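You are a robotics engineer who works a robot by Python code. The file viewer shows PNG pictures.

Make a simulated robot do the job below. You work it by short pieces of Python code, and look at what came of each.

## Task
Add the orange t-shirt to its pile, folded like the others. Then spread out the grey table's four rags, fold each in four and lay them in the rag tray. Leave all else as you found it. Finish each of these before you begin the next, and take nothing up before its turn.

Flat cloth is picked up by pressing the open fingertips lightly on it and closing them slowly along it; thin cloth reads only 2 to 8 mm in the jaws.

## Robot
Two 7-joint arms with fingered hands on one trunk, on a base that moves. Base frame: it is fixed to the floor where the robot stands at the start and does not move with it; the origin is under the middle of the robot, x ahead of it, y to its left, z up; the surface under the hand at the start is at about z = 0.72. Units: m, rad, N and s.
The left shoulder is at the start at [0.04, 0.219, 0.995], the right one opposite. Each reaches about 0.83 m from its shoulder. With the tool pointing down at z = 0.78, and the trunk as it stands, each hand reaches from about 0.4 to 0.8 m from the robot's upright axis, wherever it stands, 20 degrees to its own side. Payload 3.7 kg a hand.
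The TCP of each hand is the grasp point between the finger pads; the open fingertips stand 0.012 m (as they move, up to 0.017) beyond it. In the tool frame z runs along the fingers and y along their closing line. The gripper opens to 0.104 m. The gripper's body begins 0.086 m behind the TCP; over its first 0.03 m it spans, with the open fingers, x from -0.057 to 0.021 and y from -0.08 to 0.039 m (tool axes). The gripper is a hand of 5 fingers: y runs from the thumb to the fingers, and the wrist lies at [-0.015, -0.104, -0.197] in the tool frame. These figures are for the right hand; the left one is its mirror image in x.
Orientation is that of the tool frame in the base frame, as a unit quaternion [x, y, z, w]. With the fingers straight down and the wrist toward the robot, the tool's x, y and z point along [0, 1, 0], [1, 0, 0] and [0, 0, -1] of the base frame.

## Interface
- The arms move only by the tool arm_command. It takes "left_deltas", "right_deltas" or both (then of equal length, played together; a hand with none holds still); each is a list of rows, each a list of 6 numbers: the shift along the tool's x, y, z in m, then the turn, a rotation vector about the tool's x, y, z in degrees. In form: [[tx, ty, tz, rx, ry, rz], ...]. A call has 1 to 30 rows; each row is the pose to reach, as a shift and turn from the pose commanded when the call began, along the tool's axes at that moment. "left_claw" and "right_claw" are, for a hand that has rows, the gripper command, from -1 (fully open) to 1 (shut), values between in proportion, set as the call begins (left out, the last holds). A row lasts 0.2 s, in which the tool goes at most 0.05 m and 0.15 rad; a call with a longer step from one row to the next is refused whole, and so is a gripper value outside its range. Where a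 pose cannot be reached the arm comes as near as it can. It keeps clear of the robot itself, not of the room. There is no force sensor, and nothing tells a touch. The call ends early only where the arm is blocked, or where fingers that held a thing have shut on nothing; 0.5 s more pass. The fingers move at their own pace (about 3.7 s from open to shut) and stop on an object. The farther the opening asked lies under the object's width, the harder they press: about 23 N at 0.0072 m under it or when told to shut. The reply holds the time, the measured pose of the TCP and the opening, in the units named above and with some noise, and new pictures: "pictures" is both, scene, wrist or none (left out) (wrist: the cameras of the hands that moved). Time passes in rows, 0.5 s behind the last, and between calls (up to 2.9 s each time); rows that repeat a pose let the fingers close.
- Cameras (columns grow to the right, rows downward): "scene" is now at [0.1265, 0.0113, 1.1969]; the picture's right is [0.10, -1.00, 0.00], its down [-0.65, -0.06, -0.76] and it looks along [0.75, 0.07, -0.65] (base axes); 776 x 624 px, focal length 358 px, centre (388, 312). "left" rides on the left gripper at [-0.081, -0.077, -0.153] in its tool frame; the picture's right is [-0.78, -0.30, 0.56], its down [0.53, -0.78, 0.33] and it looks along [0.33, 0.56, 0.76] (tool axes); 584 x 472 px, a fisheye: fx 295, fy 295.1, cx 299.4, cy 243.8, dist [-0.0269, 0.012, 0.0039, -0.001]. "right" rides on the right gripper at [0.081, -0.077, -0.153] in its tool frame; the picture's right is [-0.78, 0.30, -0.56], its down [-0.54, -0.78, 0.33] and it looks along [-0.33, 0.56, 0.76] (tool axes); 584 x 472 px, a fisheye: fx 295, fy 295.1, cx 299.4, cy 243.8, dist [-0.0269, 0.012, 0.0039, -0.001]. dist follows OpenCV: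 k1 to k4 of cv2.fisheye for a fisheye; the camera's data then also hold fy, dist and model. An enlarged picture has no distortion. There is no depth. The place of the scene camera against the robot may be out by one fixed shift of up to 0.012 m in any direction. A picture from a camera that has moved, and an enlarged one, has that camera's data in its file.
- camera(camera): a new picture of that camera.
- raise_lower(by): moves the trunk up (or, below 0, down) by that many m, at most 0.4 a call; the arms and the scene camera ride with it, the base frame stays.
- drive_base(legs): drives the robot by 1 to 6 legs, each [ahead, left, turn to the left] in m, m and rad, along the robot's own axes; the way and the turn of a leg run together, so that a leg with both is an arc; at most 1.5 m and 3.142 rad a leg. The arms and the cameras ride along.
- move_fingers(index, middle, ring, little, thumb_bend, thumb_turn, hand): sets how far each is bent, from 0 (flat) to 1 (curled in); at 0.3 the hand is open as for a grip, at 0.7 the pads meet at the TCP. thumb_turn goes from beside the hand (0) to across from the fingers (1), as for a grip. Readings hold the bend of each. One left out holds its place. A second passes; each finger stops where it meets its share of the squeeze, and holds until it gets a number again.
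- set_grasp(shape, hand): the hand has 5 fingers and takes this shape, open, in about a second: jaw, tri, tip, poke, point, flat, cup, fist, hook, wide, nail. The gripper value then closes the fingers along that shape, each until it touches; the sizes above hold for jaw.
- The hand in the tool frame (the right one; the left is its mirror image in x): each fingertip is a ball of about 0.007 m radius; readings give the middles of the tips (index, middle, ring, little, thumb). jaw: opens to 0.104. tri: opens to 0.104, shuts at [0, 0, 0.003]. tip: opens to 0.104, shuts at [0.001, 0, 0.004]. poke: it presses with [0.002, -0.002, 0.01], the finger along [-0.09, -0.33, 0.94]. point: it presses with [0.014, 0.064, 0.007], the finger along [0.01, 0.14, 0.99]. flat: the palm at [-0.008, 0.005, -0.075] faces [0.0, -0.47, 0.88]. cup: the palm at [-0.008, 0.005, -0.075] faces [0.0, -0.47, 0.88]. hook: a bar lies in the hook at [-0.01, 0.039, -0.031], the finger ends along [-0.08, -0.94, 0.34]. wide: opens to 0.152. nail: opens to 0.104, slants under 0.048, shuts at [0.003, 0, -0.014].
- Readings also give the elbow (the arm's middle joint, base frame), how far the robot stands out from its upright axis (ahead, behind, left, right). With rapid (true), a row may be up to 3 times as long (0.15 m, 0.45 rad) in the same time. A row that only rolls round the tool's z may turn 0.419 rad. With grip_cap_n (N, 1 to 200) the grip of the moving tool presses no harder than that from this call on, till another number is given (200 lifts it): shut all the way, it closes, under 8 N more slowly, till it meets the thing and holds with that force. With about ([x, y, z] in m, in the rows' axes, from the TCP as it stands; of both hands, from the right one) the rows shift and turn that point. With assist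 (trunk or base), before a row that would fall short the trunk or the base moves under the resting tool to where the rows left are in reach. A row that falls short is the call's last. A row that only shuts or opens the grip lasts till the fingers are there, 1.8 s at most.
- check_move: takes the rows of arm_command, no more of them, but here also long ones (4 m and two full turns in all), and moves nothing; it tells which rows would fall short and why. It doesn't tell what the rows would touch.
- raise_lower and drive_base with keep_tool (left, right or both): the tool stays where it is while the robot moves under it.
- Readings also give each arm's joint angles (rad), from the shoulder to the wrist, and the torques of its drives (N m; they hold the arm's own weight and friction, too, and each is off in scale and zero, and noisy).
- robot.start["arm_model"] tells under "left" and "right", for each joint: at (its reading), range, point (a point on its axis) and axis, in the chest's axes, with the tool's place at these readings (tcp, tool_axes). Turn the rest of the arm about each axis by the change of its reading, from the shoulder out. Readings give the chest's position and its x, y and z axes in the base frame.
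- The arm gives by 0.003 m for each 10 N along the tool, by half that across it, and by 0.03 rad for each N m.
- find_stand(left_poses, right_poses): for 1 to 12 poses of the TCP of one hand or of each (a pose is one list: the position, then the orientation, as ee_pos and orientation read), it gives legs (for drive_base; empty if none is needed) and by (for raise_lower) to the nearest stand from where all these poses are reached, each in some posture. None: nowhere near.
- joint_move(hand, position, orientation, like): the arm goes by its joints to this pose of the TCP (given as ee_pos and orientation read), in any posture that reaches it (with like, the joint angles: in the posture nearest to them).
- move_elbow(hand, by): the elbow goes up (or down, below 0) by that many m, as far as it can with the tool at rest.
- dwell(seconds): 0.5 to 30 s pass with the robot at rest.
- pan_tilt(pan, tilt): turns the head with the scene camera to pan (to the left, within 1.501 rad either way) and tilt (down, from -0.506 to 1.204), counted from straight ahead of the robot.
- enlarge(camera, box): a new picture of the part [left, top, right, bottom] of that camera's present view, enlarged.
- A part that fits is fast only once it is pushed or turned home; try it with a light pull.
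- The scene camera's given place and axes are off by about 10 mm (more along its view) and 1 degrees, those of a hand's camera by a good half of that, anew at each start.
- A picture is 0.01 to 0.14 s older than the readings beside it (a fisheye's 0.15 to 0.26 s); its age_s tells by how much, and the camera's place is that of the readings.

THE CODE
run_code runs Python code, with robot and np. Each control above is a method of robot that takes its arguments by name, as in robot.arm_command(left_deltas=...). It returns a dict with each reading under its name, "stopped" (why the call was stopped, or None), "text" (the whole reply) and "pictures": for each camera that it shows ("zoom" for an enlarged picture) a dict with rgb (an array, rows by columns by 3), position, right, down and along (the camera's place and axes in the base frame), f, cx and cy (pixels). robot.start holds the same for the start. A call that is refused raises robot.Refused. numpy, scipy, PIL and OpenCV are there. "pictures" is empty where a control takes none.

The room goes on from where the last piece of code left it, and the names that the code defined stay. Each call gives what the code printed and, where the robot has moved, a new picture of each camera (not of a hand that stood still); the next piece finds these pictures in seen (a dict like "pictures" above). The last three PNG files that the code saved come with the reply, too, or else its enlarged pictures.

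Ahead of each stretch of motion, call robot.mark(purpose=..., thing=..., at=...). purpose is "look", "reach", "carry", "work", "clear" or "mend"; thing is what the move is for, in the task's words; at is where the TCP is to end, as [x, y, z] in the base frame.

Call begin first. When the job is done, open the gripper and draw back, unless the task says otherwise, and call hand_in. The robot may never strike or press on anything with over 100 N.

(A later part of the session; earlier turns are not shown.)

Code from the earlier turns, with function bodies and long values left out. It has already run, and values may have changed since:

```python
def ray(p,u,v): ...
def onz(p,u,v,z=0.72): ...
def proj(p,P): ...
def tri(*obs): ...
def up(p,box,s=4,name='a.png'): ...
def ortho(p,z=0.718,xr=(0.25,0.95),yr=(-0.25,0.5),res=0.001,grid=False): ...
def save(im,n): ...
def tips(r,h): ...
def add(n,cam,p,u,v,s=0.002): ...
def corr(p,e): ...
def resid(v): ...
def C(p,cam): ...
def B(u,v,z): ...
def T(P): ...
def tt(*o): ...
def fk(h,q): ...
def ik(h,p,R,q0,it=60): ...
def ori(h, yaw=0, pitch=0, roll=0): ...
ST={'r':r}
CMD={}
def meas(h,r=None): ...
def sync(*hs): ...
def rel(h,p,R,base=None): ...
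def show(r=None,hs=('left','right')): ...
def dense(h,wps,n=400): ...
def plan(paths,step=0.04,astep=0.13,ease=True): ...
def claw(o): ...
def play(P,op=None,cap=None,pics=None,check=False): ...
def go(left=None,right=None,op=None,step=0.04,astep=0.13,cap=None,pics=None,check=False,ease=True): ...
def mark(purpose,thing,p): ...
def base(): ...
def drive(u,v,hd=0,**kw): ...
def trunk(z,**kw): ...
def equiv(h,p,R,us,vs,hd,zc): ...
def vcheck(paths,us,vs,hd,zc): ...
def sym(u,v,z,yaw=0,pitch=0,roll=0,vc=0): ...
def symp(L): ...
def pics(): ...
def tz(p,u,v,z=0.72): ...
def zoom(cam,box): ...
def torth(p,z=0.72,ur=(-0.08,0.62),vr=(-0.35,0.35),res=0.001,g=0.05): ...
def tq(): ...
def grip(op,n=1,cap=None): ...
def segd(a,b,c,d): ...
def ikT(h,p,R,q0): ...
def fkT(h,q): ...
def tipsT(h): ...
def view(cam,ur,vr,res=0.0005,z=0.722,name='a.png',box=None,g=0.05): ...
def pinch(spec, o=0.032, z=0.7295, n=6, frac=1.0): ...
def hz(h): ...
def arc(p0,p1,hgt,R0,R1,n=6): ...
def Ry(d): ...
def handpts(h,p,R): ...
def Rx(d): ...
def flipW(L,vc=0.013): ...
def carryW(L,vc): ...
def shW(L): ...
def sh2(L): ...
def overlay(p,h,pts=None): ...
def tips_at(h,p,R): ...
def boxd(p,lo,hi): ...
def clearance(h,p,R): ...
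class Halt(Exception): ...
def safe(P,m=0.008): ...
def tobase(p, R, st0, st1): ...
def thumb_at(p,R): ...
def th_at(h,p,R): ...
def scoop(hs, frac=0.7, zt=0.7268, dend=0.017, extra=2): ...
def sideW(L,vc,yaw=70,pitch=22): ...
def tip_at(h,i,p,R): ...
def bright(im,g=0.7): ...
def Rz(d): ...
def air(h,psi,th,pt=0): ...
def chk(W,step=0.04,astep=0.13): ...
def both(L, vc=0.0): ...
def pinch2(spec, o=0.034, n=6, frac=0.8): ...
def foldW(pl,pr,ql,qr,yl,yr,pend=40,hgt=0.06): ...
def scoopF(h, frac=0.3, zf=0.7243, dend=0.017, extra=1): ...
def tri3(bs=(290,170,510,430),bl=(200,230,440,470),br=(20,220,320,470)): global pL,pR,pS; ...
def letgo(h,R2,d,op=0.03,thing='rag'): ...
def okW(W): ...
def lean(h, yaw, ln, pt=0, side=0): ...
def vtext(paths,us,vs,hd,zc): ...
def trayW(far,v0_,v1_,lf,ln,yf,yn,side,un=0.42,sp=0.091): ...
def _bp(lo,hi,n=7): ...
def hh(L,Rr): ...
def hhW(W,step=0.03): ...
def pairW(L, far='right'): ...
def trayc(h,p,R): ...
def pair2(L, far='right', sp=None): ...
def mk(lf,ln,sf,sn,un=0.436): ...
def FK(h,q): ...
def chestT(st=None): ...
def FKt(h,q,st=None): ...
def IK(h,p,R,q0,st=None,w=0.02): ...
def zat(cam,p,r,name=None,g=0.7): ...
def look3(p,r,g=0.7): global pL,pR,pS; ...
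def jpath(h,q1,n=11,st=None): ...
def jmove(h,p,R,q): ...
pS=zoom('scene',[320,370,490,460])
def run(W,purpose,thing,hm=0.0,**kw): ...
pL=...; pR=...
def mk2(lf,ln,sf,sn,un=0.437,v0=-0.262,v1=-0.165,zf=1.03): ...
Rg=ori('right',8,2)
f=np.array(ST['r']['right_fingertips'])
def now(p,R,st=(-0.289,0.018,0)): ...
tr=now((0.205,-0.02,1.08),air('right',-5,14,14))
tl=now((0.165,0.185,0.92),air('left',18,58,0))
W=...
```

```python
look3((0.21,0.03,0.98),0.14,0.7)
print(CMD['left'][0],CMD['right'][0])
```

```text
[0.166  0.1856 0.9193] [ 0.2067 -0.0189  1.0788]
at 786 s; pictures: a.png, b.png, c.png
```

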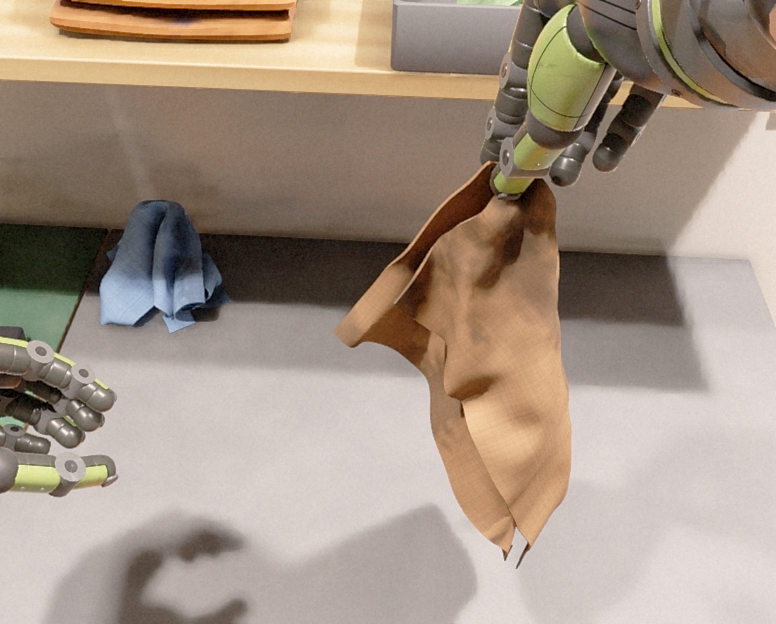

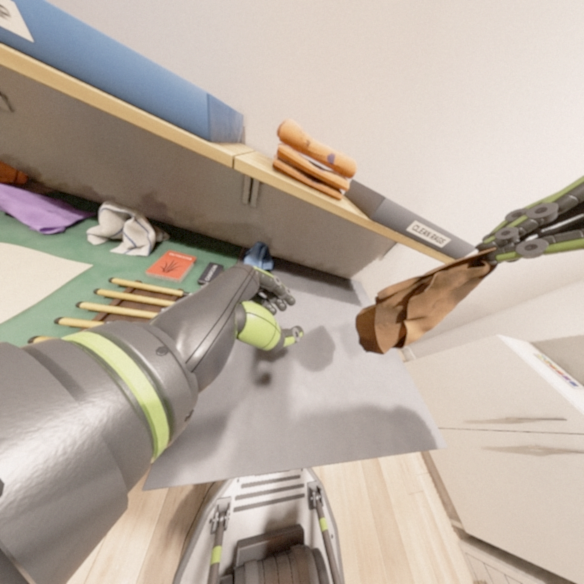

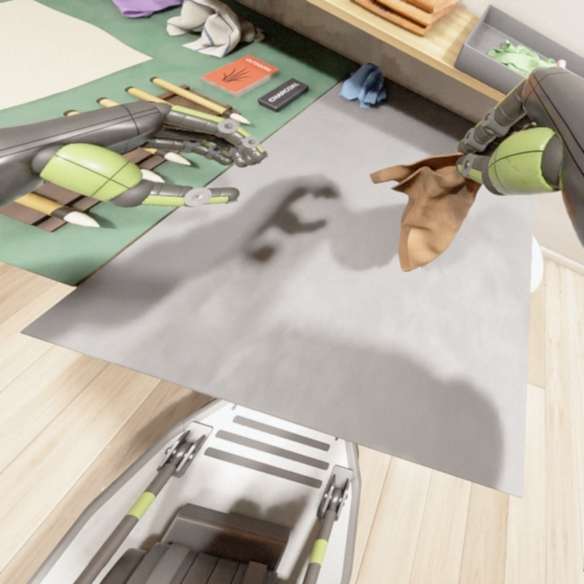

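```python
look3((0.21,0.04,1.0),0.075,0.7)
```

```text
at 786 s; pictures: a.png, b.png, c.png
```

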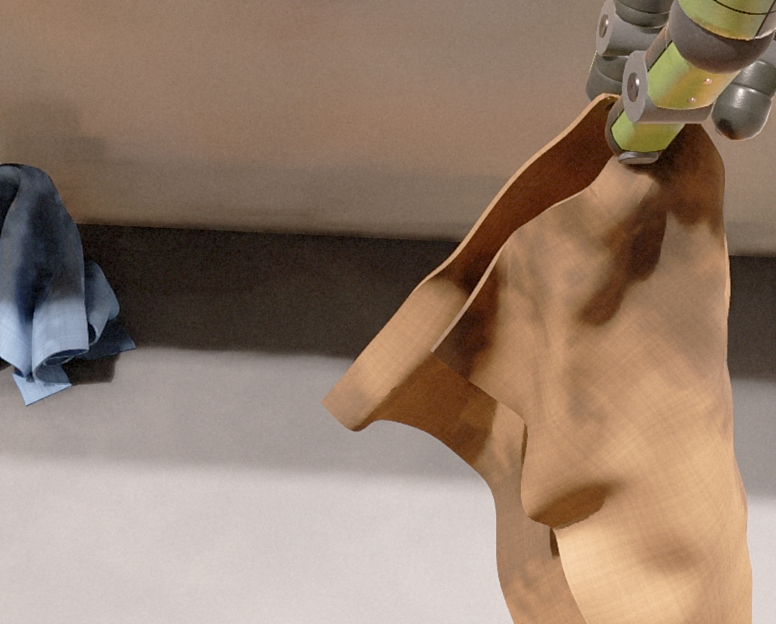

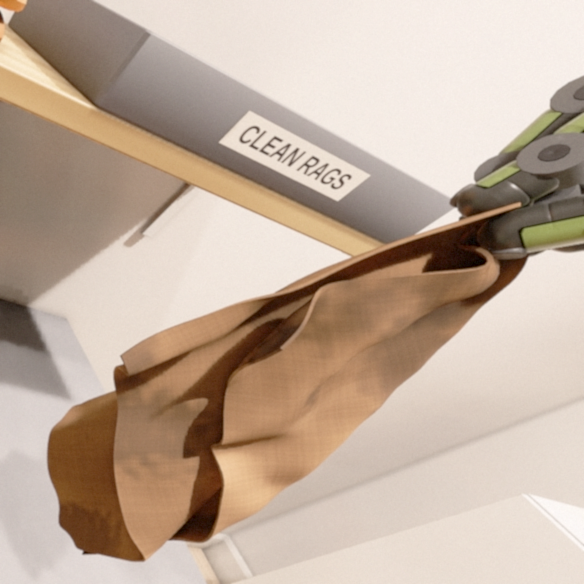

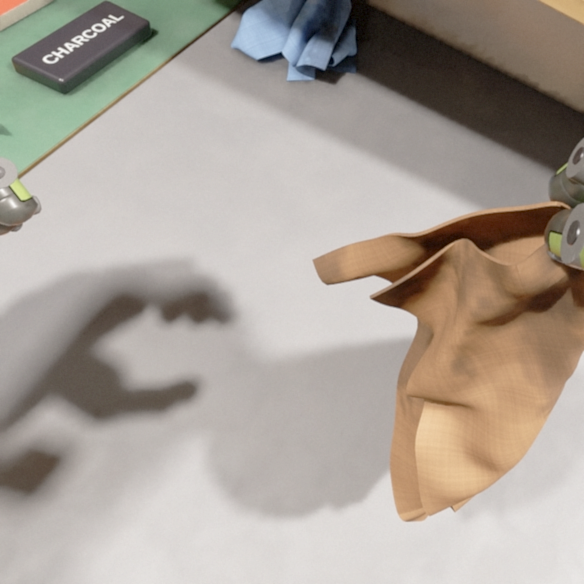

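```python
print('back corner',tt((pS,322,403),(pL,121,356),(pR,313,260)))
print('  SL',tt((pS,322,403),(pL,121,356)),' SR',tt((pS,322,403),(pR,313,260)),' LR',tt((pL,121,356),(pR,313,260)))
print('bend',tt((pS,357,430),(pL,128,376),(pR,327,284)))
print('front corner',tt((pS,432,351),(pL,281,349),(pR,371,297)))
print('edge kink back',tt((pS,428,278),(pL,272,297),(pR,410,236)))
print('edge kink front',tt((pS,505,240),(pL,320,290),(pR,463,240)))
print('front side bend',tt((pS,523,420),(pL,225,385),(pR,417,317)))
print(tipsT('left'))
```

```text
back corner (array([0.2079, 0.0583, 0.9665]), array([0.0006, 0.0004, 0.0004]))
  SL (array([0.2075, 0.0587, 0.9668]), array([0.0004, 0.0004]))  SR (array([0.208 , 0.0583, 0.9667]), array([0.0005, 0.0005]))  LR (array([0.208 , 0.0579, 0.9661]), array([0.0001, 0.0001]))
bend (array([0.2043, 0.0484, 0.9595]), array([0.0007, 0.0007, 0.0001]))
front corner (array([0.1875, 0.0276, 1.0066]), array([0.0004, 0.0001, 0.0004]))
edge kink back (array([0.2088, 0.0275, 1.0157]), array([0.0027, 0.0006, 0.0024]))
edge kink front (array([0.2118, 0.0086, 1.0255]), array([0.0015, 0.0008, 0.0012]))
front side bend (array([0.2002, 0.0047, 0.9731]), array([0.0036, 0.0006, 0.004 ]))
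[[0.1885 0.1863 0.922 ]
 [0.1867 0.195  0.9088]
 [0.1838 0.207  0.8957]
 [0.1787 0.2249 0.8897]
 [0.1446 0.1769 0.9182]]
at 786 s; pictures: none, as the robot has not moved
```

```python
def epi(pa,xy,pb,curve):
    best=None
    c=np.array(curve,float)
    for i in range(len(c)-1):
        for f in np.linspace(0,1,15):
            q=c[i]*(1-f)+c[i+1]*f
            X,e=tt((pa,*xy),(pb,*q))
            if best is None or e.max()<best[1]: best=(np.round(X,4),e.max(),np.round(q))
    return best
cl=[(128,376),(124,366),(117,368),(115,400),(114,470),(125,520),(145,558)]
for xy in [(385,420),(420,428),(460,452),(490,480),(497,540)]:
    print(xy,epi(pS,xy,pL,cl))
cr=[(327,284),(375,275),(392,283)]
for xy in [(370,423),(385,420),(420,428)]:
    print(xy,'R',epi(pS,xy,pR,cr))
G=np.array([0.208,0.037,0.9745]);Rg=air('left',8,70,0)
W={'left':[(G-0.06*Rg[:,2],Rg),(G,Rg)]}
print(Rg)
print(hhW(W)); chk(W)
```

```text
(385, 420) (array([0.2147, 0.0406, 0.9553]), np.float64(0.0), array([124., 367.]))
(420, 428) (array([0.2187, 0.0302, 0.949 ]), np.float64(0.0), array([127., 372.]))
(460, 452) (array([0.2257, 0.0176, 0.9333]), np.float64(0.0), array([116., 384.]))
(490, 480) (array([0.2254, 0.0077, 0.9227]), np.float64(0.0003), array([115., 398.]))
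(497, 540) (array([0.2105, 0.0047, 0.9115]), np.float64(0.0002), array([115., 430.]))
(370, 423) R (array([0.2056, 0.0448, 0.9623]), np.float64(0.0001), array([337., 282.]))
(385, 420) R (array([0.2102, 0.0407, 0.9596]), np.float64(0.0002), array([351., 280.]))
(420, 428) R (array([0.2229, 0.0302, 0.9451]), np.float64(0.0), array([382., 278.]))
[[-0.0476  0.9903  0.1308]
 [ 0.3387  0.1392 -0.9305]
 [-0.9397  0.     -0.342 ]]
Traceback (most recent call last):
  File "code327", line 20, in <module>
    print(hhW(W)); chk(W)
          ~~~^^^
  File "code253", line 18, in hhW
    P=plan(W,step,0.12);return np.round([hh(a,b) for a,b in zip(P['left'],P['right'])],3)
                                                                          ~^^^^^^^^^
KeyError: 'right'
at 786 s; pictures: none, as the robot has not moved
```

```python
G=np.array([0.210,0.0375,0.9765]);Rg=air('left',6,70,0)
W={'left':[(G-0.065*Rg[:,2]+[0,0,-0.012],Rg),(G-0.03*Rg[:,2]+[0,0,-0.005],Rg),(G,Rg)]}
print(hh((G,Rg),CMD['right']));chk(W)
```

```text
0.06468407611563758
6 True every row is in reach | left
at 786 s; pictures: scene
```

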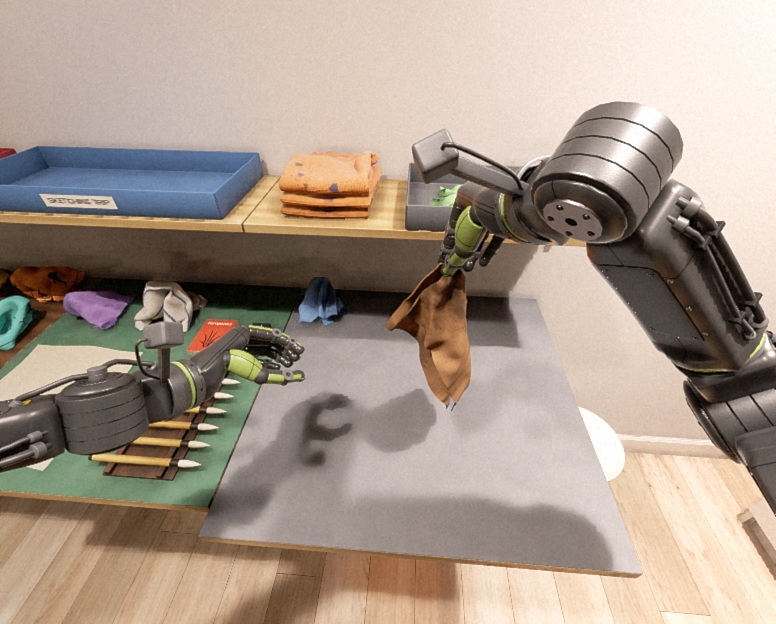

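```python
rr=run(W,'reach','brown rag',op={'left':0.034},step=0.03)
print(tipsT('left'));print(ST['r'].get('left_joints',None) if 'left_joints' in ST['r'] else [k for k in ST['r']])
look3((0.21,0.04,0.98),0.06,0.7)
```

```text
[[0.2346 0.0335 0.9802]
 [0.2349 0.0391 0.9646]
 [0.2336 0.0489 0.9506]
 [0.2334 0.0643 0.9413]
 [0.1856 0.0302 0.9756]]
['stopped', 'text', 'time', 'left_ee_pos', 'left_orientation', 'left_opening', 'left_shape', 'left_bend', 'left_fingertips', 'left_joint angles', 'left_joint torques', 'left_elbow', 'right_ee_pos', 'right_orientation', 'right_opening', 'right_shape', 'right_bend', 'right_fingertips', 'right_joint angles', 'right_joint torques', 'right_elbow', "left joints allow a turn about the tool's z of", 'trunk travel left (down, up)', 'robot x, y, heading', 'stands out', 'chest position', 'chest axes', 'head pan, tilt', 'pictures']
at 788 s; pictures: scene, left, a.png, b.png, c.png
```

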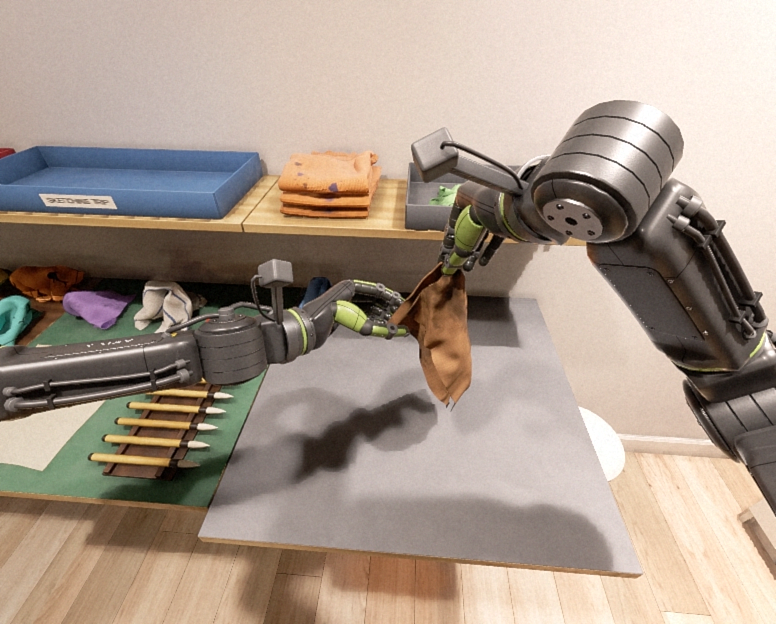

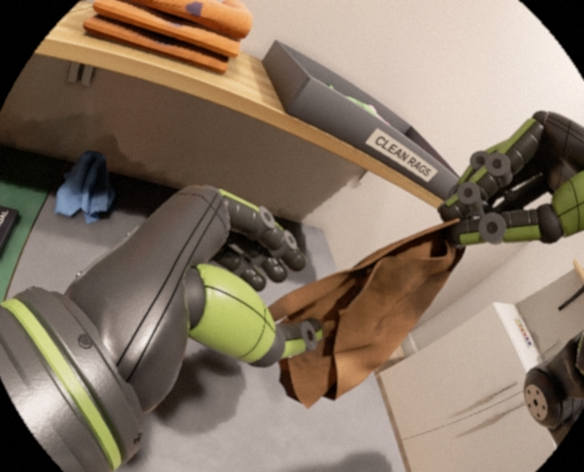

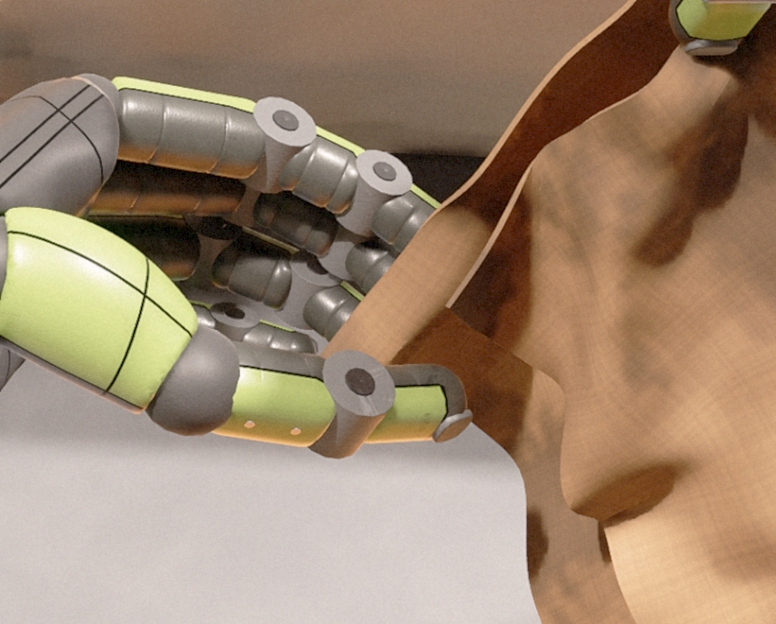

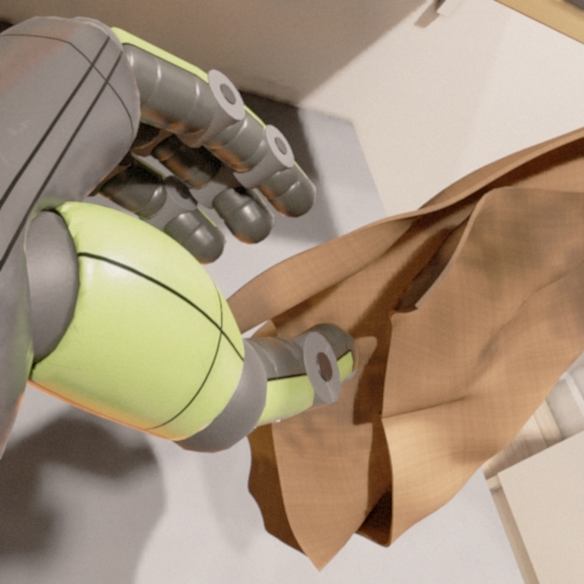

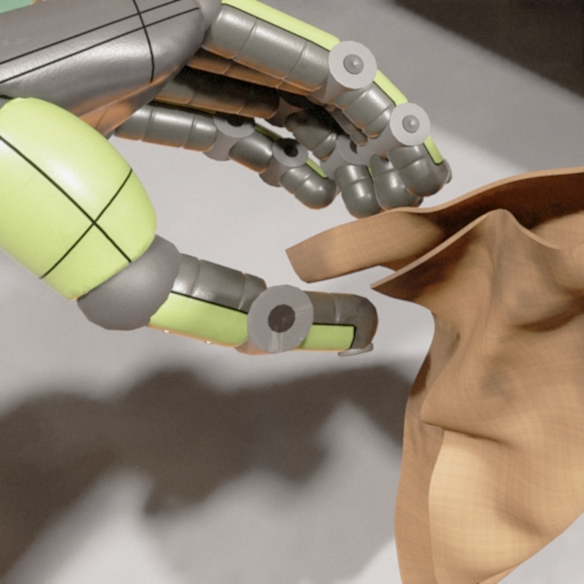

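```python
rr=play({'left':[CMD['left']]},{'left':0},cap=10)
print(np.array(rr['left_fingertips']),rr['left_opening'],rr['left_joint angles'])
look3((0.21,0.04,0.98),0.06,0.7)
```

```text
[[-0.0081  0.0047  0.0041]
 [ 0.0122  0.0043  0.0032]
 [ 0.0275 -0.0007  0.0001]
 [ 0.0427  0.0013 -0.0122]
 [ 0.0002 -0.0083  0.0041]] 0.0 [1.377, 0.927, -1.6, 2.094, 0.278, -0.422, 2.529]
at 791 s; pictures: scene, left, a.png, b.png, c.png
```

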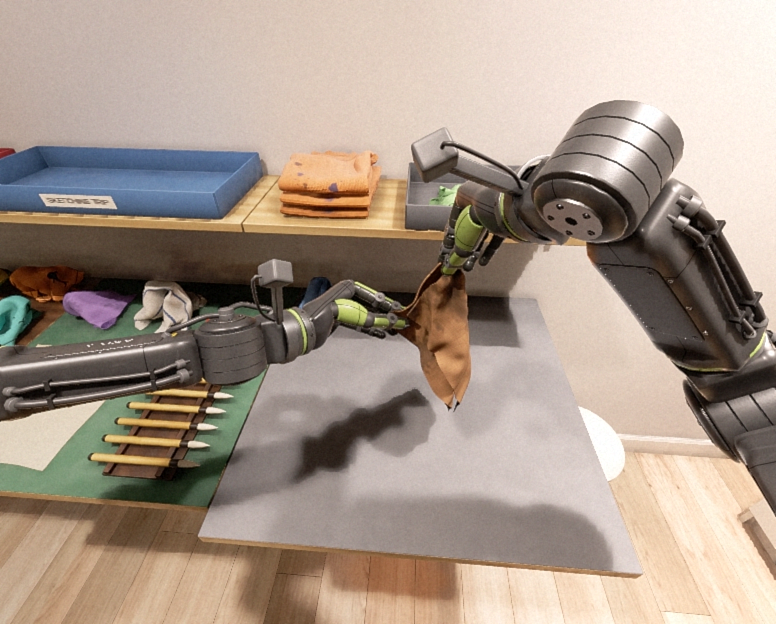

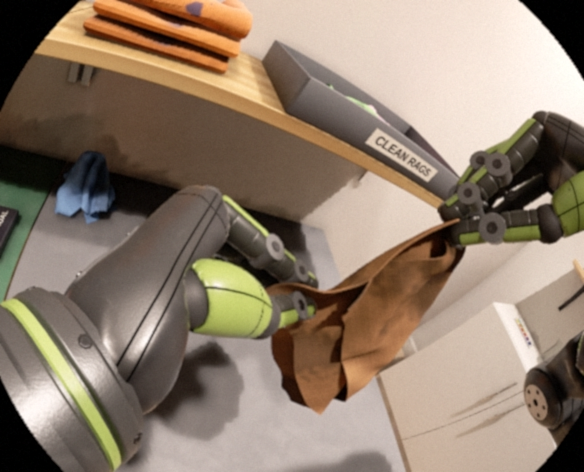

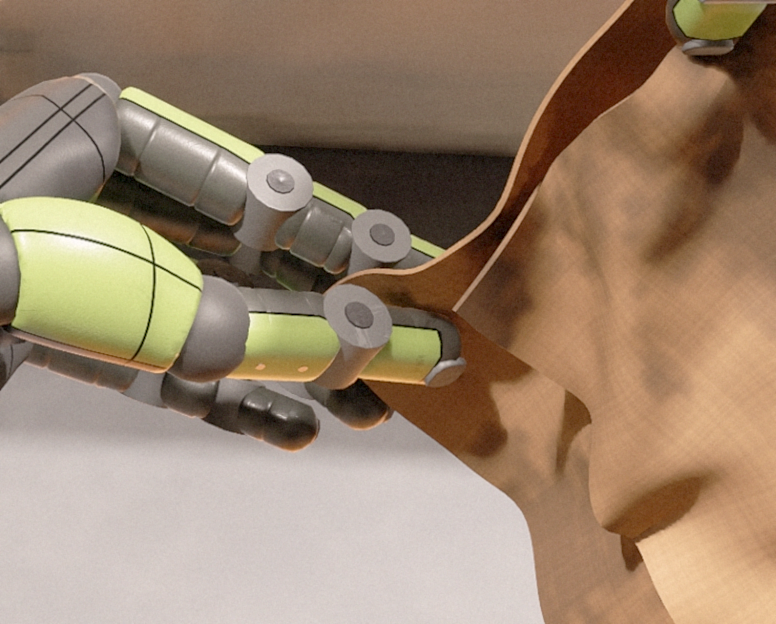

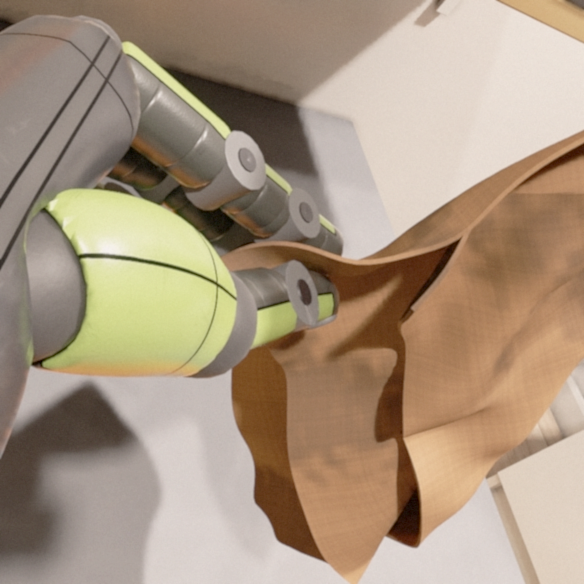

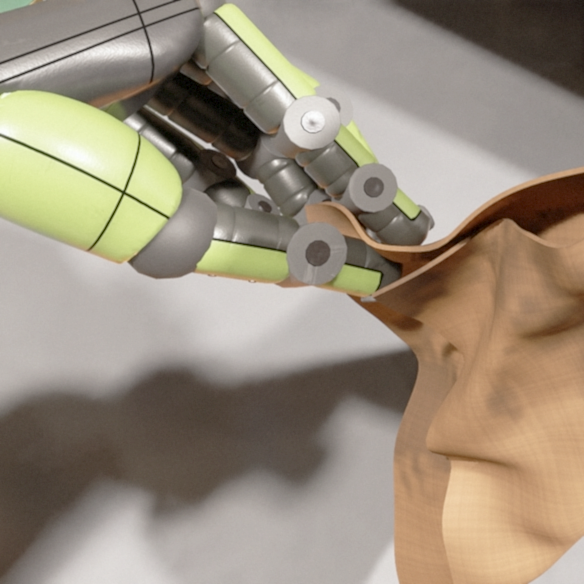

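```python
W1={'left':[((0.228,0.055,1.05),air('left',-2,44,8))],'right':[((0.207,-0.04,1.035),air('right',3,34,8))]}
print(hhW(W1));chk(W1)
rr=run(W1,'work','brown rag',step=0.025)
print(np.array(rr['left_fingertips'])[[0,1,4],1],np.array(rr['right_fingertips'])[[0,1,4],1])
pl,Rl=CMD['left'];pr,Rr_=CMD['right']
W2={'left':[((0.235,0.05,1.068),air('left',-6,28,14)),((0.24,0.045,1.075),air('left',-10,14,18))],
    'right':[((0.19,-0.10,0.99),air('right',14,55,4)),((0.17,-0.125,0.87),air('right',30,74,0))]}
P=plan(W2,0.035,0.12)
for h in P: P[h]=[CMD[h]]*2+P[h]
print([round(hh(a,b),3) for a,b in zip(P['left'],P['right'])]);play(P,check=True)
```

```text
[0.056 0.038 0.028 0.034 0.041]
5 True every row is in reach | left 
[ 0.0027  0.0034 -0.0083] [ 0.0041  0.0038 -0.0084]
[np.float64(0.041), np.float64(0.041), np.float64(0.05), np.float64(0.071), np.float64(0.092), np.float64(0.11), np.float64(0.13), np.float64(0.156), np.float64(0.187), np.float64(0.201)]
10 rows: every row is in reach
left fingertips at the last pose, as now bent (base frame): [[0.557, 0.137, 1.074], [0.562, 0.154, 1.068], [0.561, 0.172, 1.068], [0.565, 0.19, 1.076], [0.548, 0.146, 1.069]]
right fingertips at the last pose, as now bent (base frame): [[0.474, -0.013, 0.873], [0.472, -0.017, 0.858], [0.464, -0.021, 0.844], [0.455, -0.034, 0.833], [0.463, -0.007, 0.868]]
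at 793 s; pictures: scene, right, left
```

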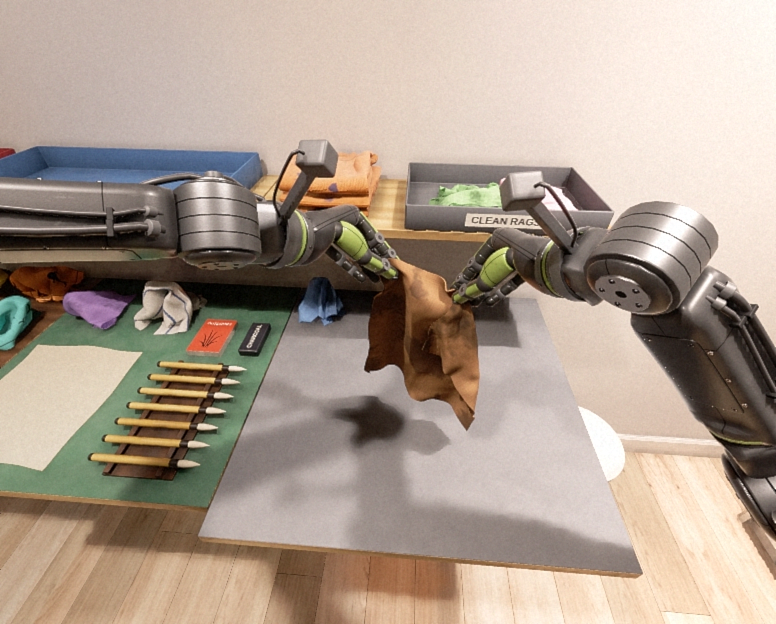

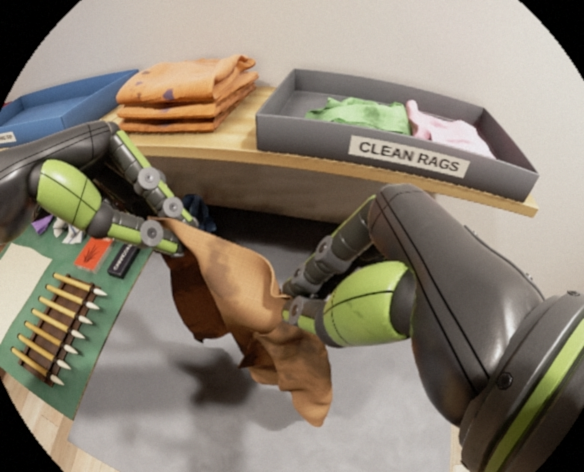

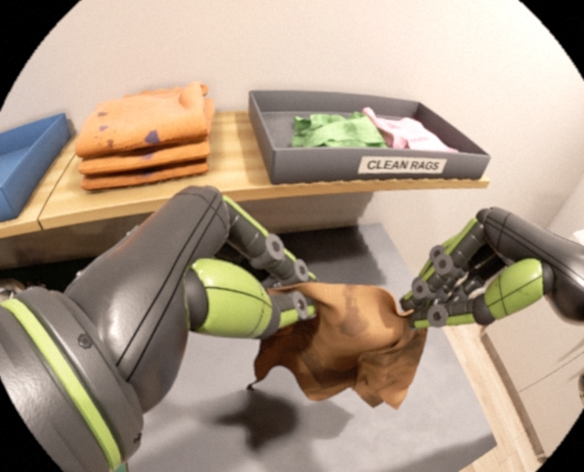

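```python
mark('reach','brown rag',P['right'][-1][0])
rr=play(P,{'right':0.032})
print(np.array(rr['left_fingertips'])[[0,1,4],1],rr['right_joint angles'],rr['left_joint angles'])
look3((0.23,0.03,0.92),0.14,0.7)
```

```text
[ 0.0027  0.0032 -0.0083] [-0.171, 0.522, -0.178, 2.238, 0.326, -0.56, 1.567] [2.349, 0.522, -2.112, 1.962, 1.138, -0.782, 1.695]
at 798 s; pictures: scene, right, left, a.png, b.png, c.png
```

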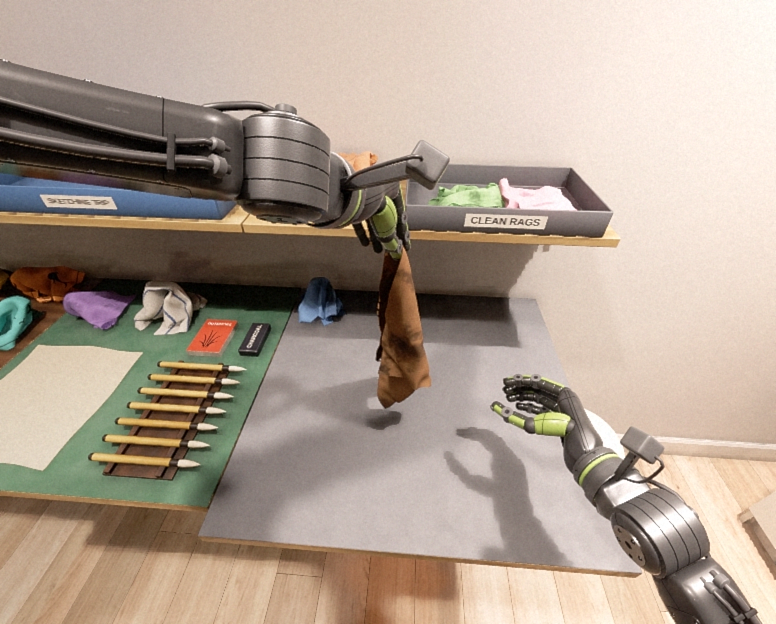

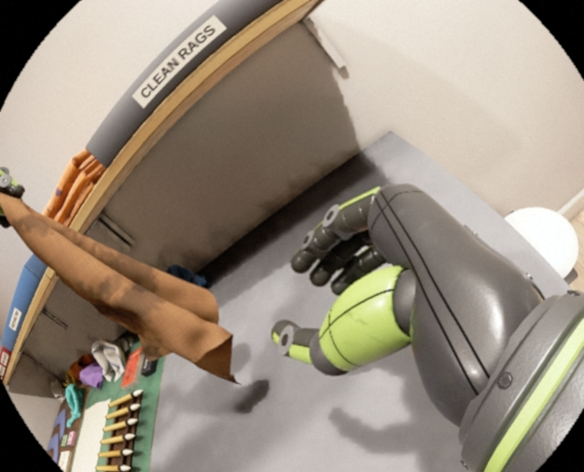

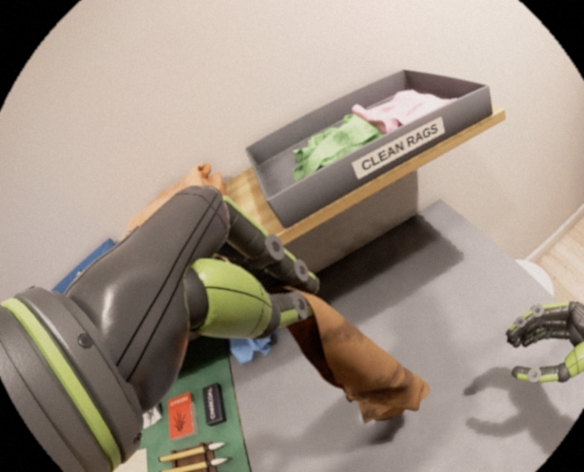

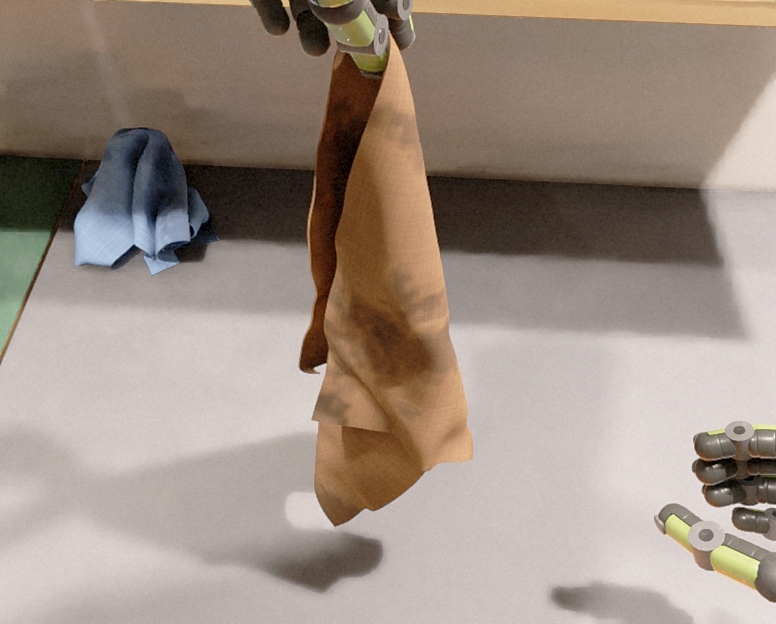

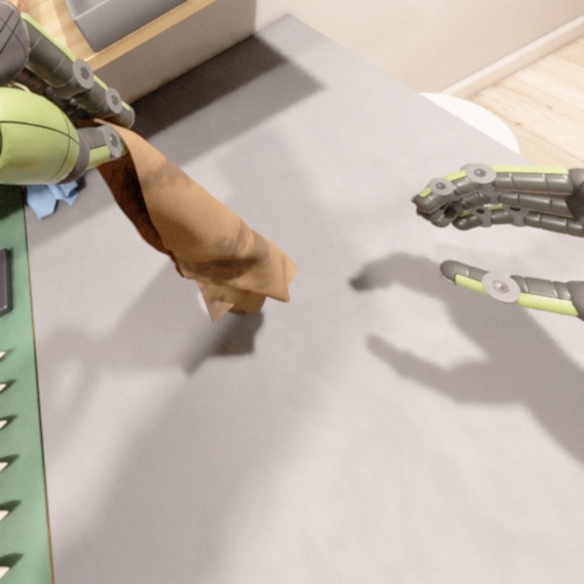

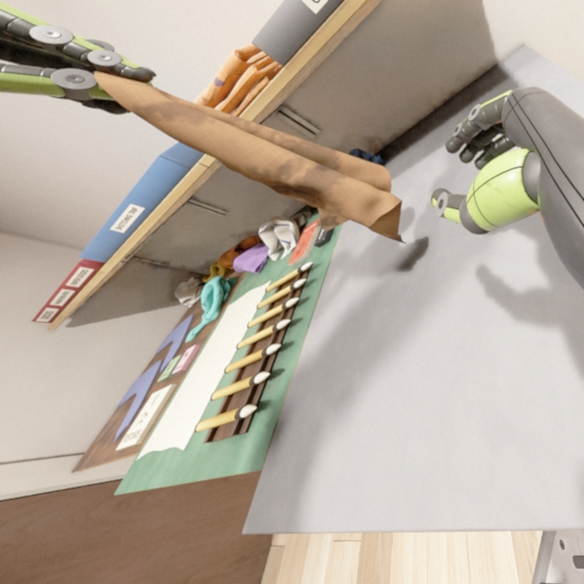

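```python
look3((0.22,0.035,0.85),0.075,0.7)
```

```text
at 801 s; pictures: a.png, b.png, c.png
```

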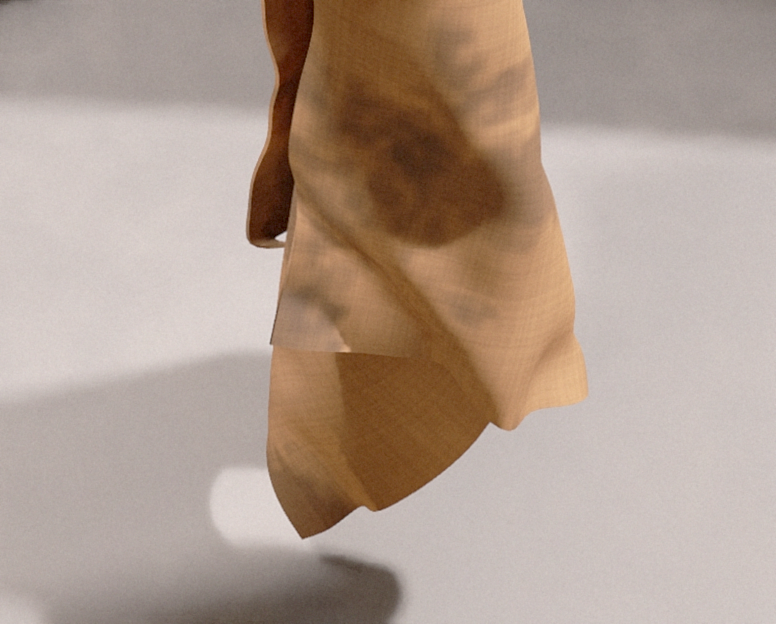

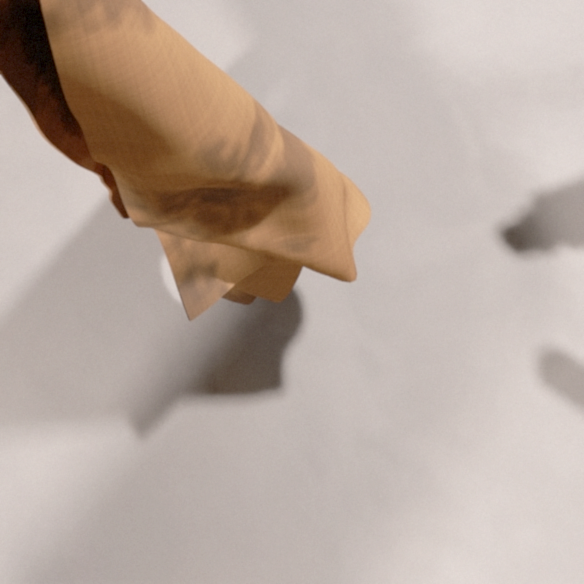

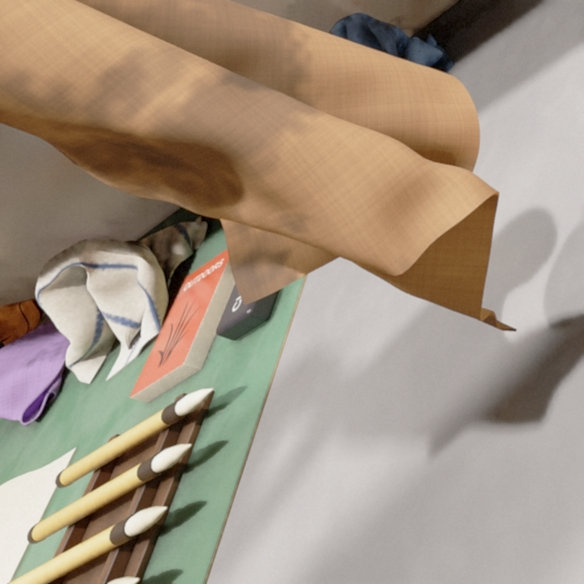

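```python
print('corner',tt((pS,271,344),(pL,190,320),(pR,245,306)))
print('lower edge pt',tt((pS,349,351),(pL,233,286),(pR,302,273)))
print('near flute bottom',tt((pS,510,430),(pL,354,280),(pR,400,274)))
print('right flute',tt((pS,588,398),(pL,371,212),(pR,498,194)))
print('bottom tip',tt((pS,303,538),(pR,516,330)))
print('back corner?',tt((pS,250,242),(pL,126,217)))
print('edge up',epi(pS,(287,260),pL,[(190,320),(158,232)]),epi(pS,(287,260),pR,[(245,306),(220,220)]))
print('edge up2',epi(pS,(289,150),pL,[(133,222),(112,170),(90,155),(60,85)]))
print('lower edge2',epi(pS,(420,358),pL,[(233,286),(275,258)]),epi(pS,(420,358),pR,[(302,273),(340,257)]))
```

```text
corner (array([0.1926, 0.0658, 0.8697]), array([0.0014, 0.0014, 0.0002]))
lower edge pt (array([0.198 , 0.0458, 0.863 ]), array([0.0017, 0.0017, 0.0012]))
near flute bottom (array([0.1851, 0.0037, 0.8508]), array([0.0022, 0.002 , 0.0006]))
right flute (array([ 0.21  , -0.0191,  0.8326]), array([0.0013, 0.0049, 0.0041]))
bottom tip (array([0.2222, 0.0586, 0.7423]), array([0.0006, 0.0006]))
back corner? (array([0.2382, 0.076 , 0.857 ]), array([0.0015, 0.0015]))
edge up (array([0.1824, 0.06  , 0.9135]), np.float64(0.0008), array([190., 320.])) (array([0.2067, 0.0616, 0.885 ]), np.float64(0.0005), array([229., 251.]))
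edge up2 (array([0.2133, 0.0631, 0.92  ]), np.float64(0.0019), array([133., 222.]))
lower edge2 (array([0.2012, 0.0271, 0.8564]), np.float64(0.0011), array([275., 258.])) (array([0.1918, 0.026 , 0.8679]), np.float64(0.0), array([321., 265.]))
at 801 s; pictures: none, as the robot has not moved
```

```python
for ps,th,pt in [(55,36,0),(55,45,0),(62,45,0),(55,30,-10)]:
    W={'left':[((0.27,0.01,1.075),air('left',ps,th,pt))],'right':[((0.15,-0.085,0.868),air('right',55,78,0))]}
    print(ps,th,pt,hhW(W).min());chk(W)
for ps in (55,65,75):
    W={'right':[((0.15,-0.085,0.868),air('right',55,78,0)),((0.245,-0.02,0.87),air('right',ps,80,0))]}
    chk(W)
```

```text
55 36 0 0.181
9 True every row is in reach | left 
55 45 0 0.166
9 True every row is in reach | left 
62 45 0 0.158
10 True every row is in reach | left 
55 30 -10 0.187
9 True every row is in reach | left 
8 True every row is in reach | right 
8 True every row is in reach | right 
8 True every row is in reach | right
at 801 s; pictures: scene
```

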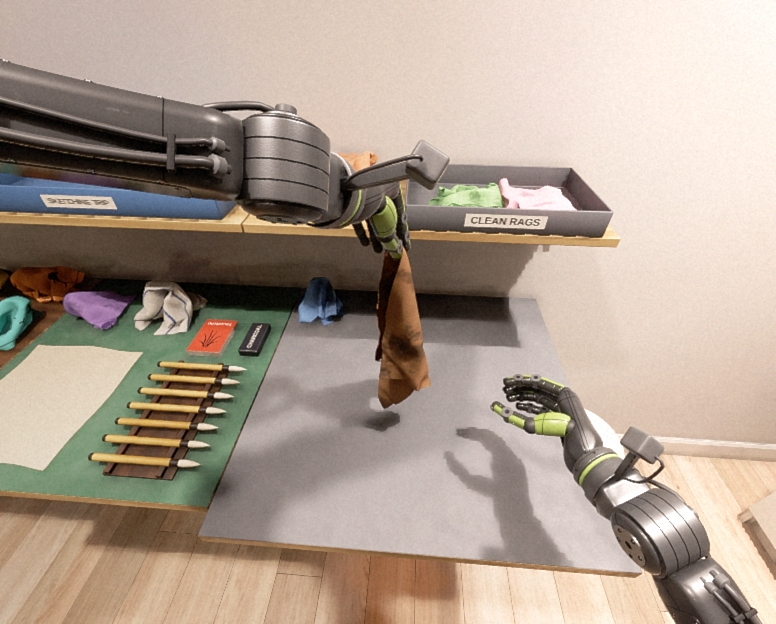

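```python
W={'left':[((0.27,0.01,1.075),air('left',58,30,4))],'right':[((0.15,-0.08,0.868),air('right',56,78,0))]}
rr=run(W,'reach','brown rag',astep=0.11)
print(np.array(rr['left_fingertips'])[[0,1,4],1],rr['right_joint angles'],rr['left_joint angles'])
look3((0.25,-0.01,0.86),0.085,0.7)
```

```text
[ 0.0027  0.0032 -0.0083] [-0.389, -0.143, -0.326, 2.279, -0.677, -0.574, 1.827] [2.269, 0.035, -2.021, 1.531, 1.473, -1.48, 2.595]
at 804 s; pictures: scene, right, left, a.png, b.png, c.png
```

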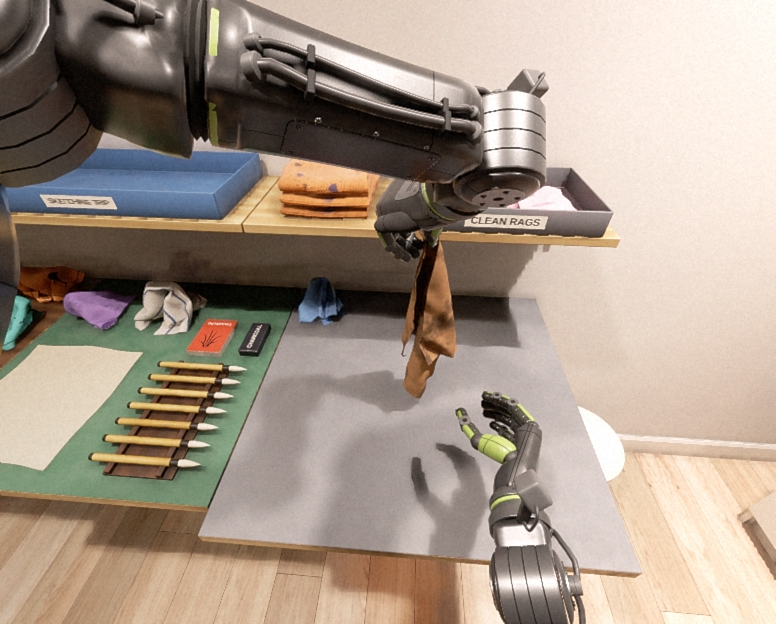

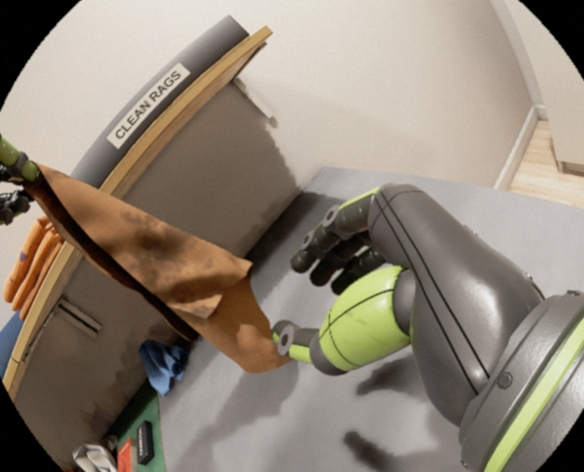

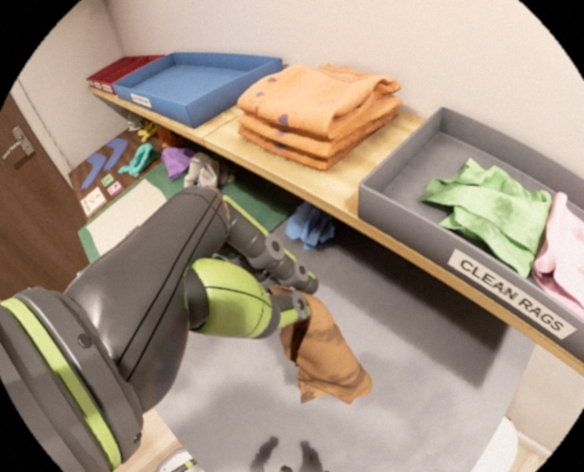

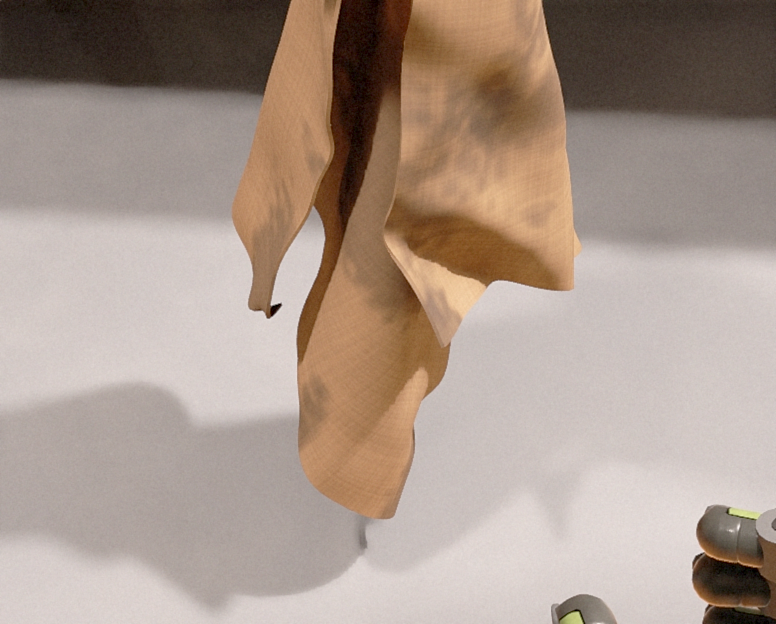

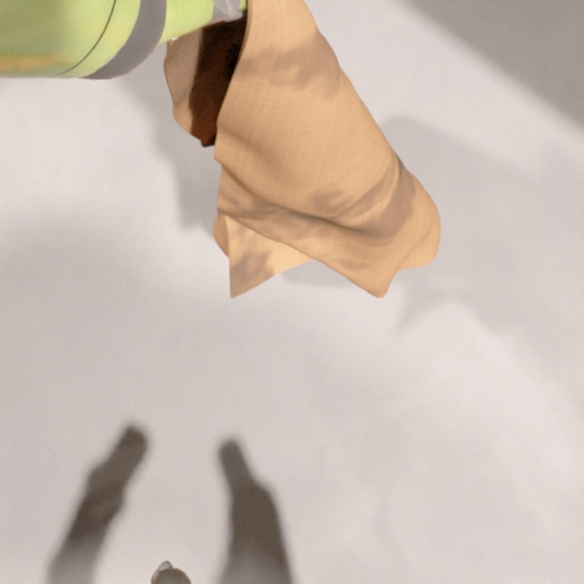

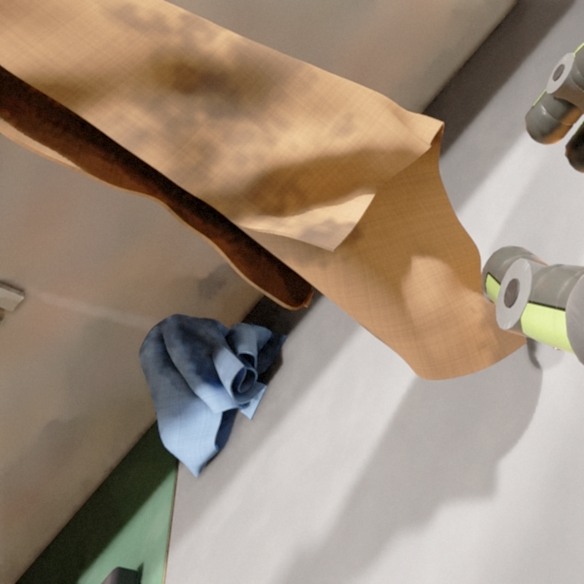

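```python
print('corner',tt((pS,443,347),(pL,232,297),(pR,332,251)))
print('edge up kink',tt((pS,386,238),(pL,219,213),(pR,240,228)))
print('lower edge',tt((pS,490,283),(pL,315,260),(pR,376,190)))
print('flute',tt((pS,573,290),(pL,381,297),(pR,432,143)))
look3((0.25,-0.01,0.87),0.06,0.7)
```

```text
corner (array([ 0.2178, -0.0169,  0.8811]), array([0.0071, 0.004 , 0.0043]))
edge up kink (array([0.2355, 0.0008, 0.9069]), array([0.0066, 0.0047, 0.0029]))
lower edge (array([ 0.252 , -0.0333,  0.8701]), array([0.0073, 0.0051, 0.0038]))
flute (array([ 0.2607, -0.0609,  0.8602]), array([0.0069, 0.0056, 0.0031]))
at 806 s; pictures: a.png, b.png, c.png
```

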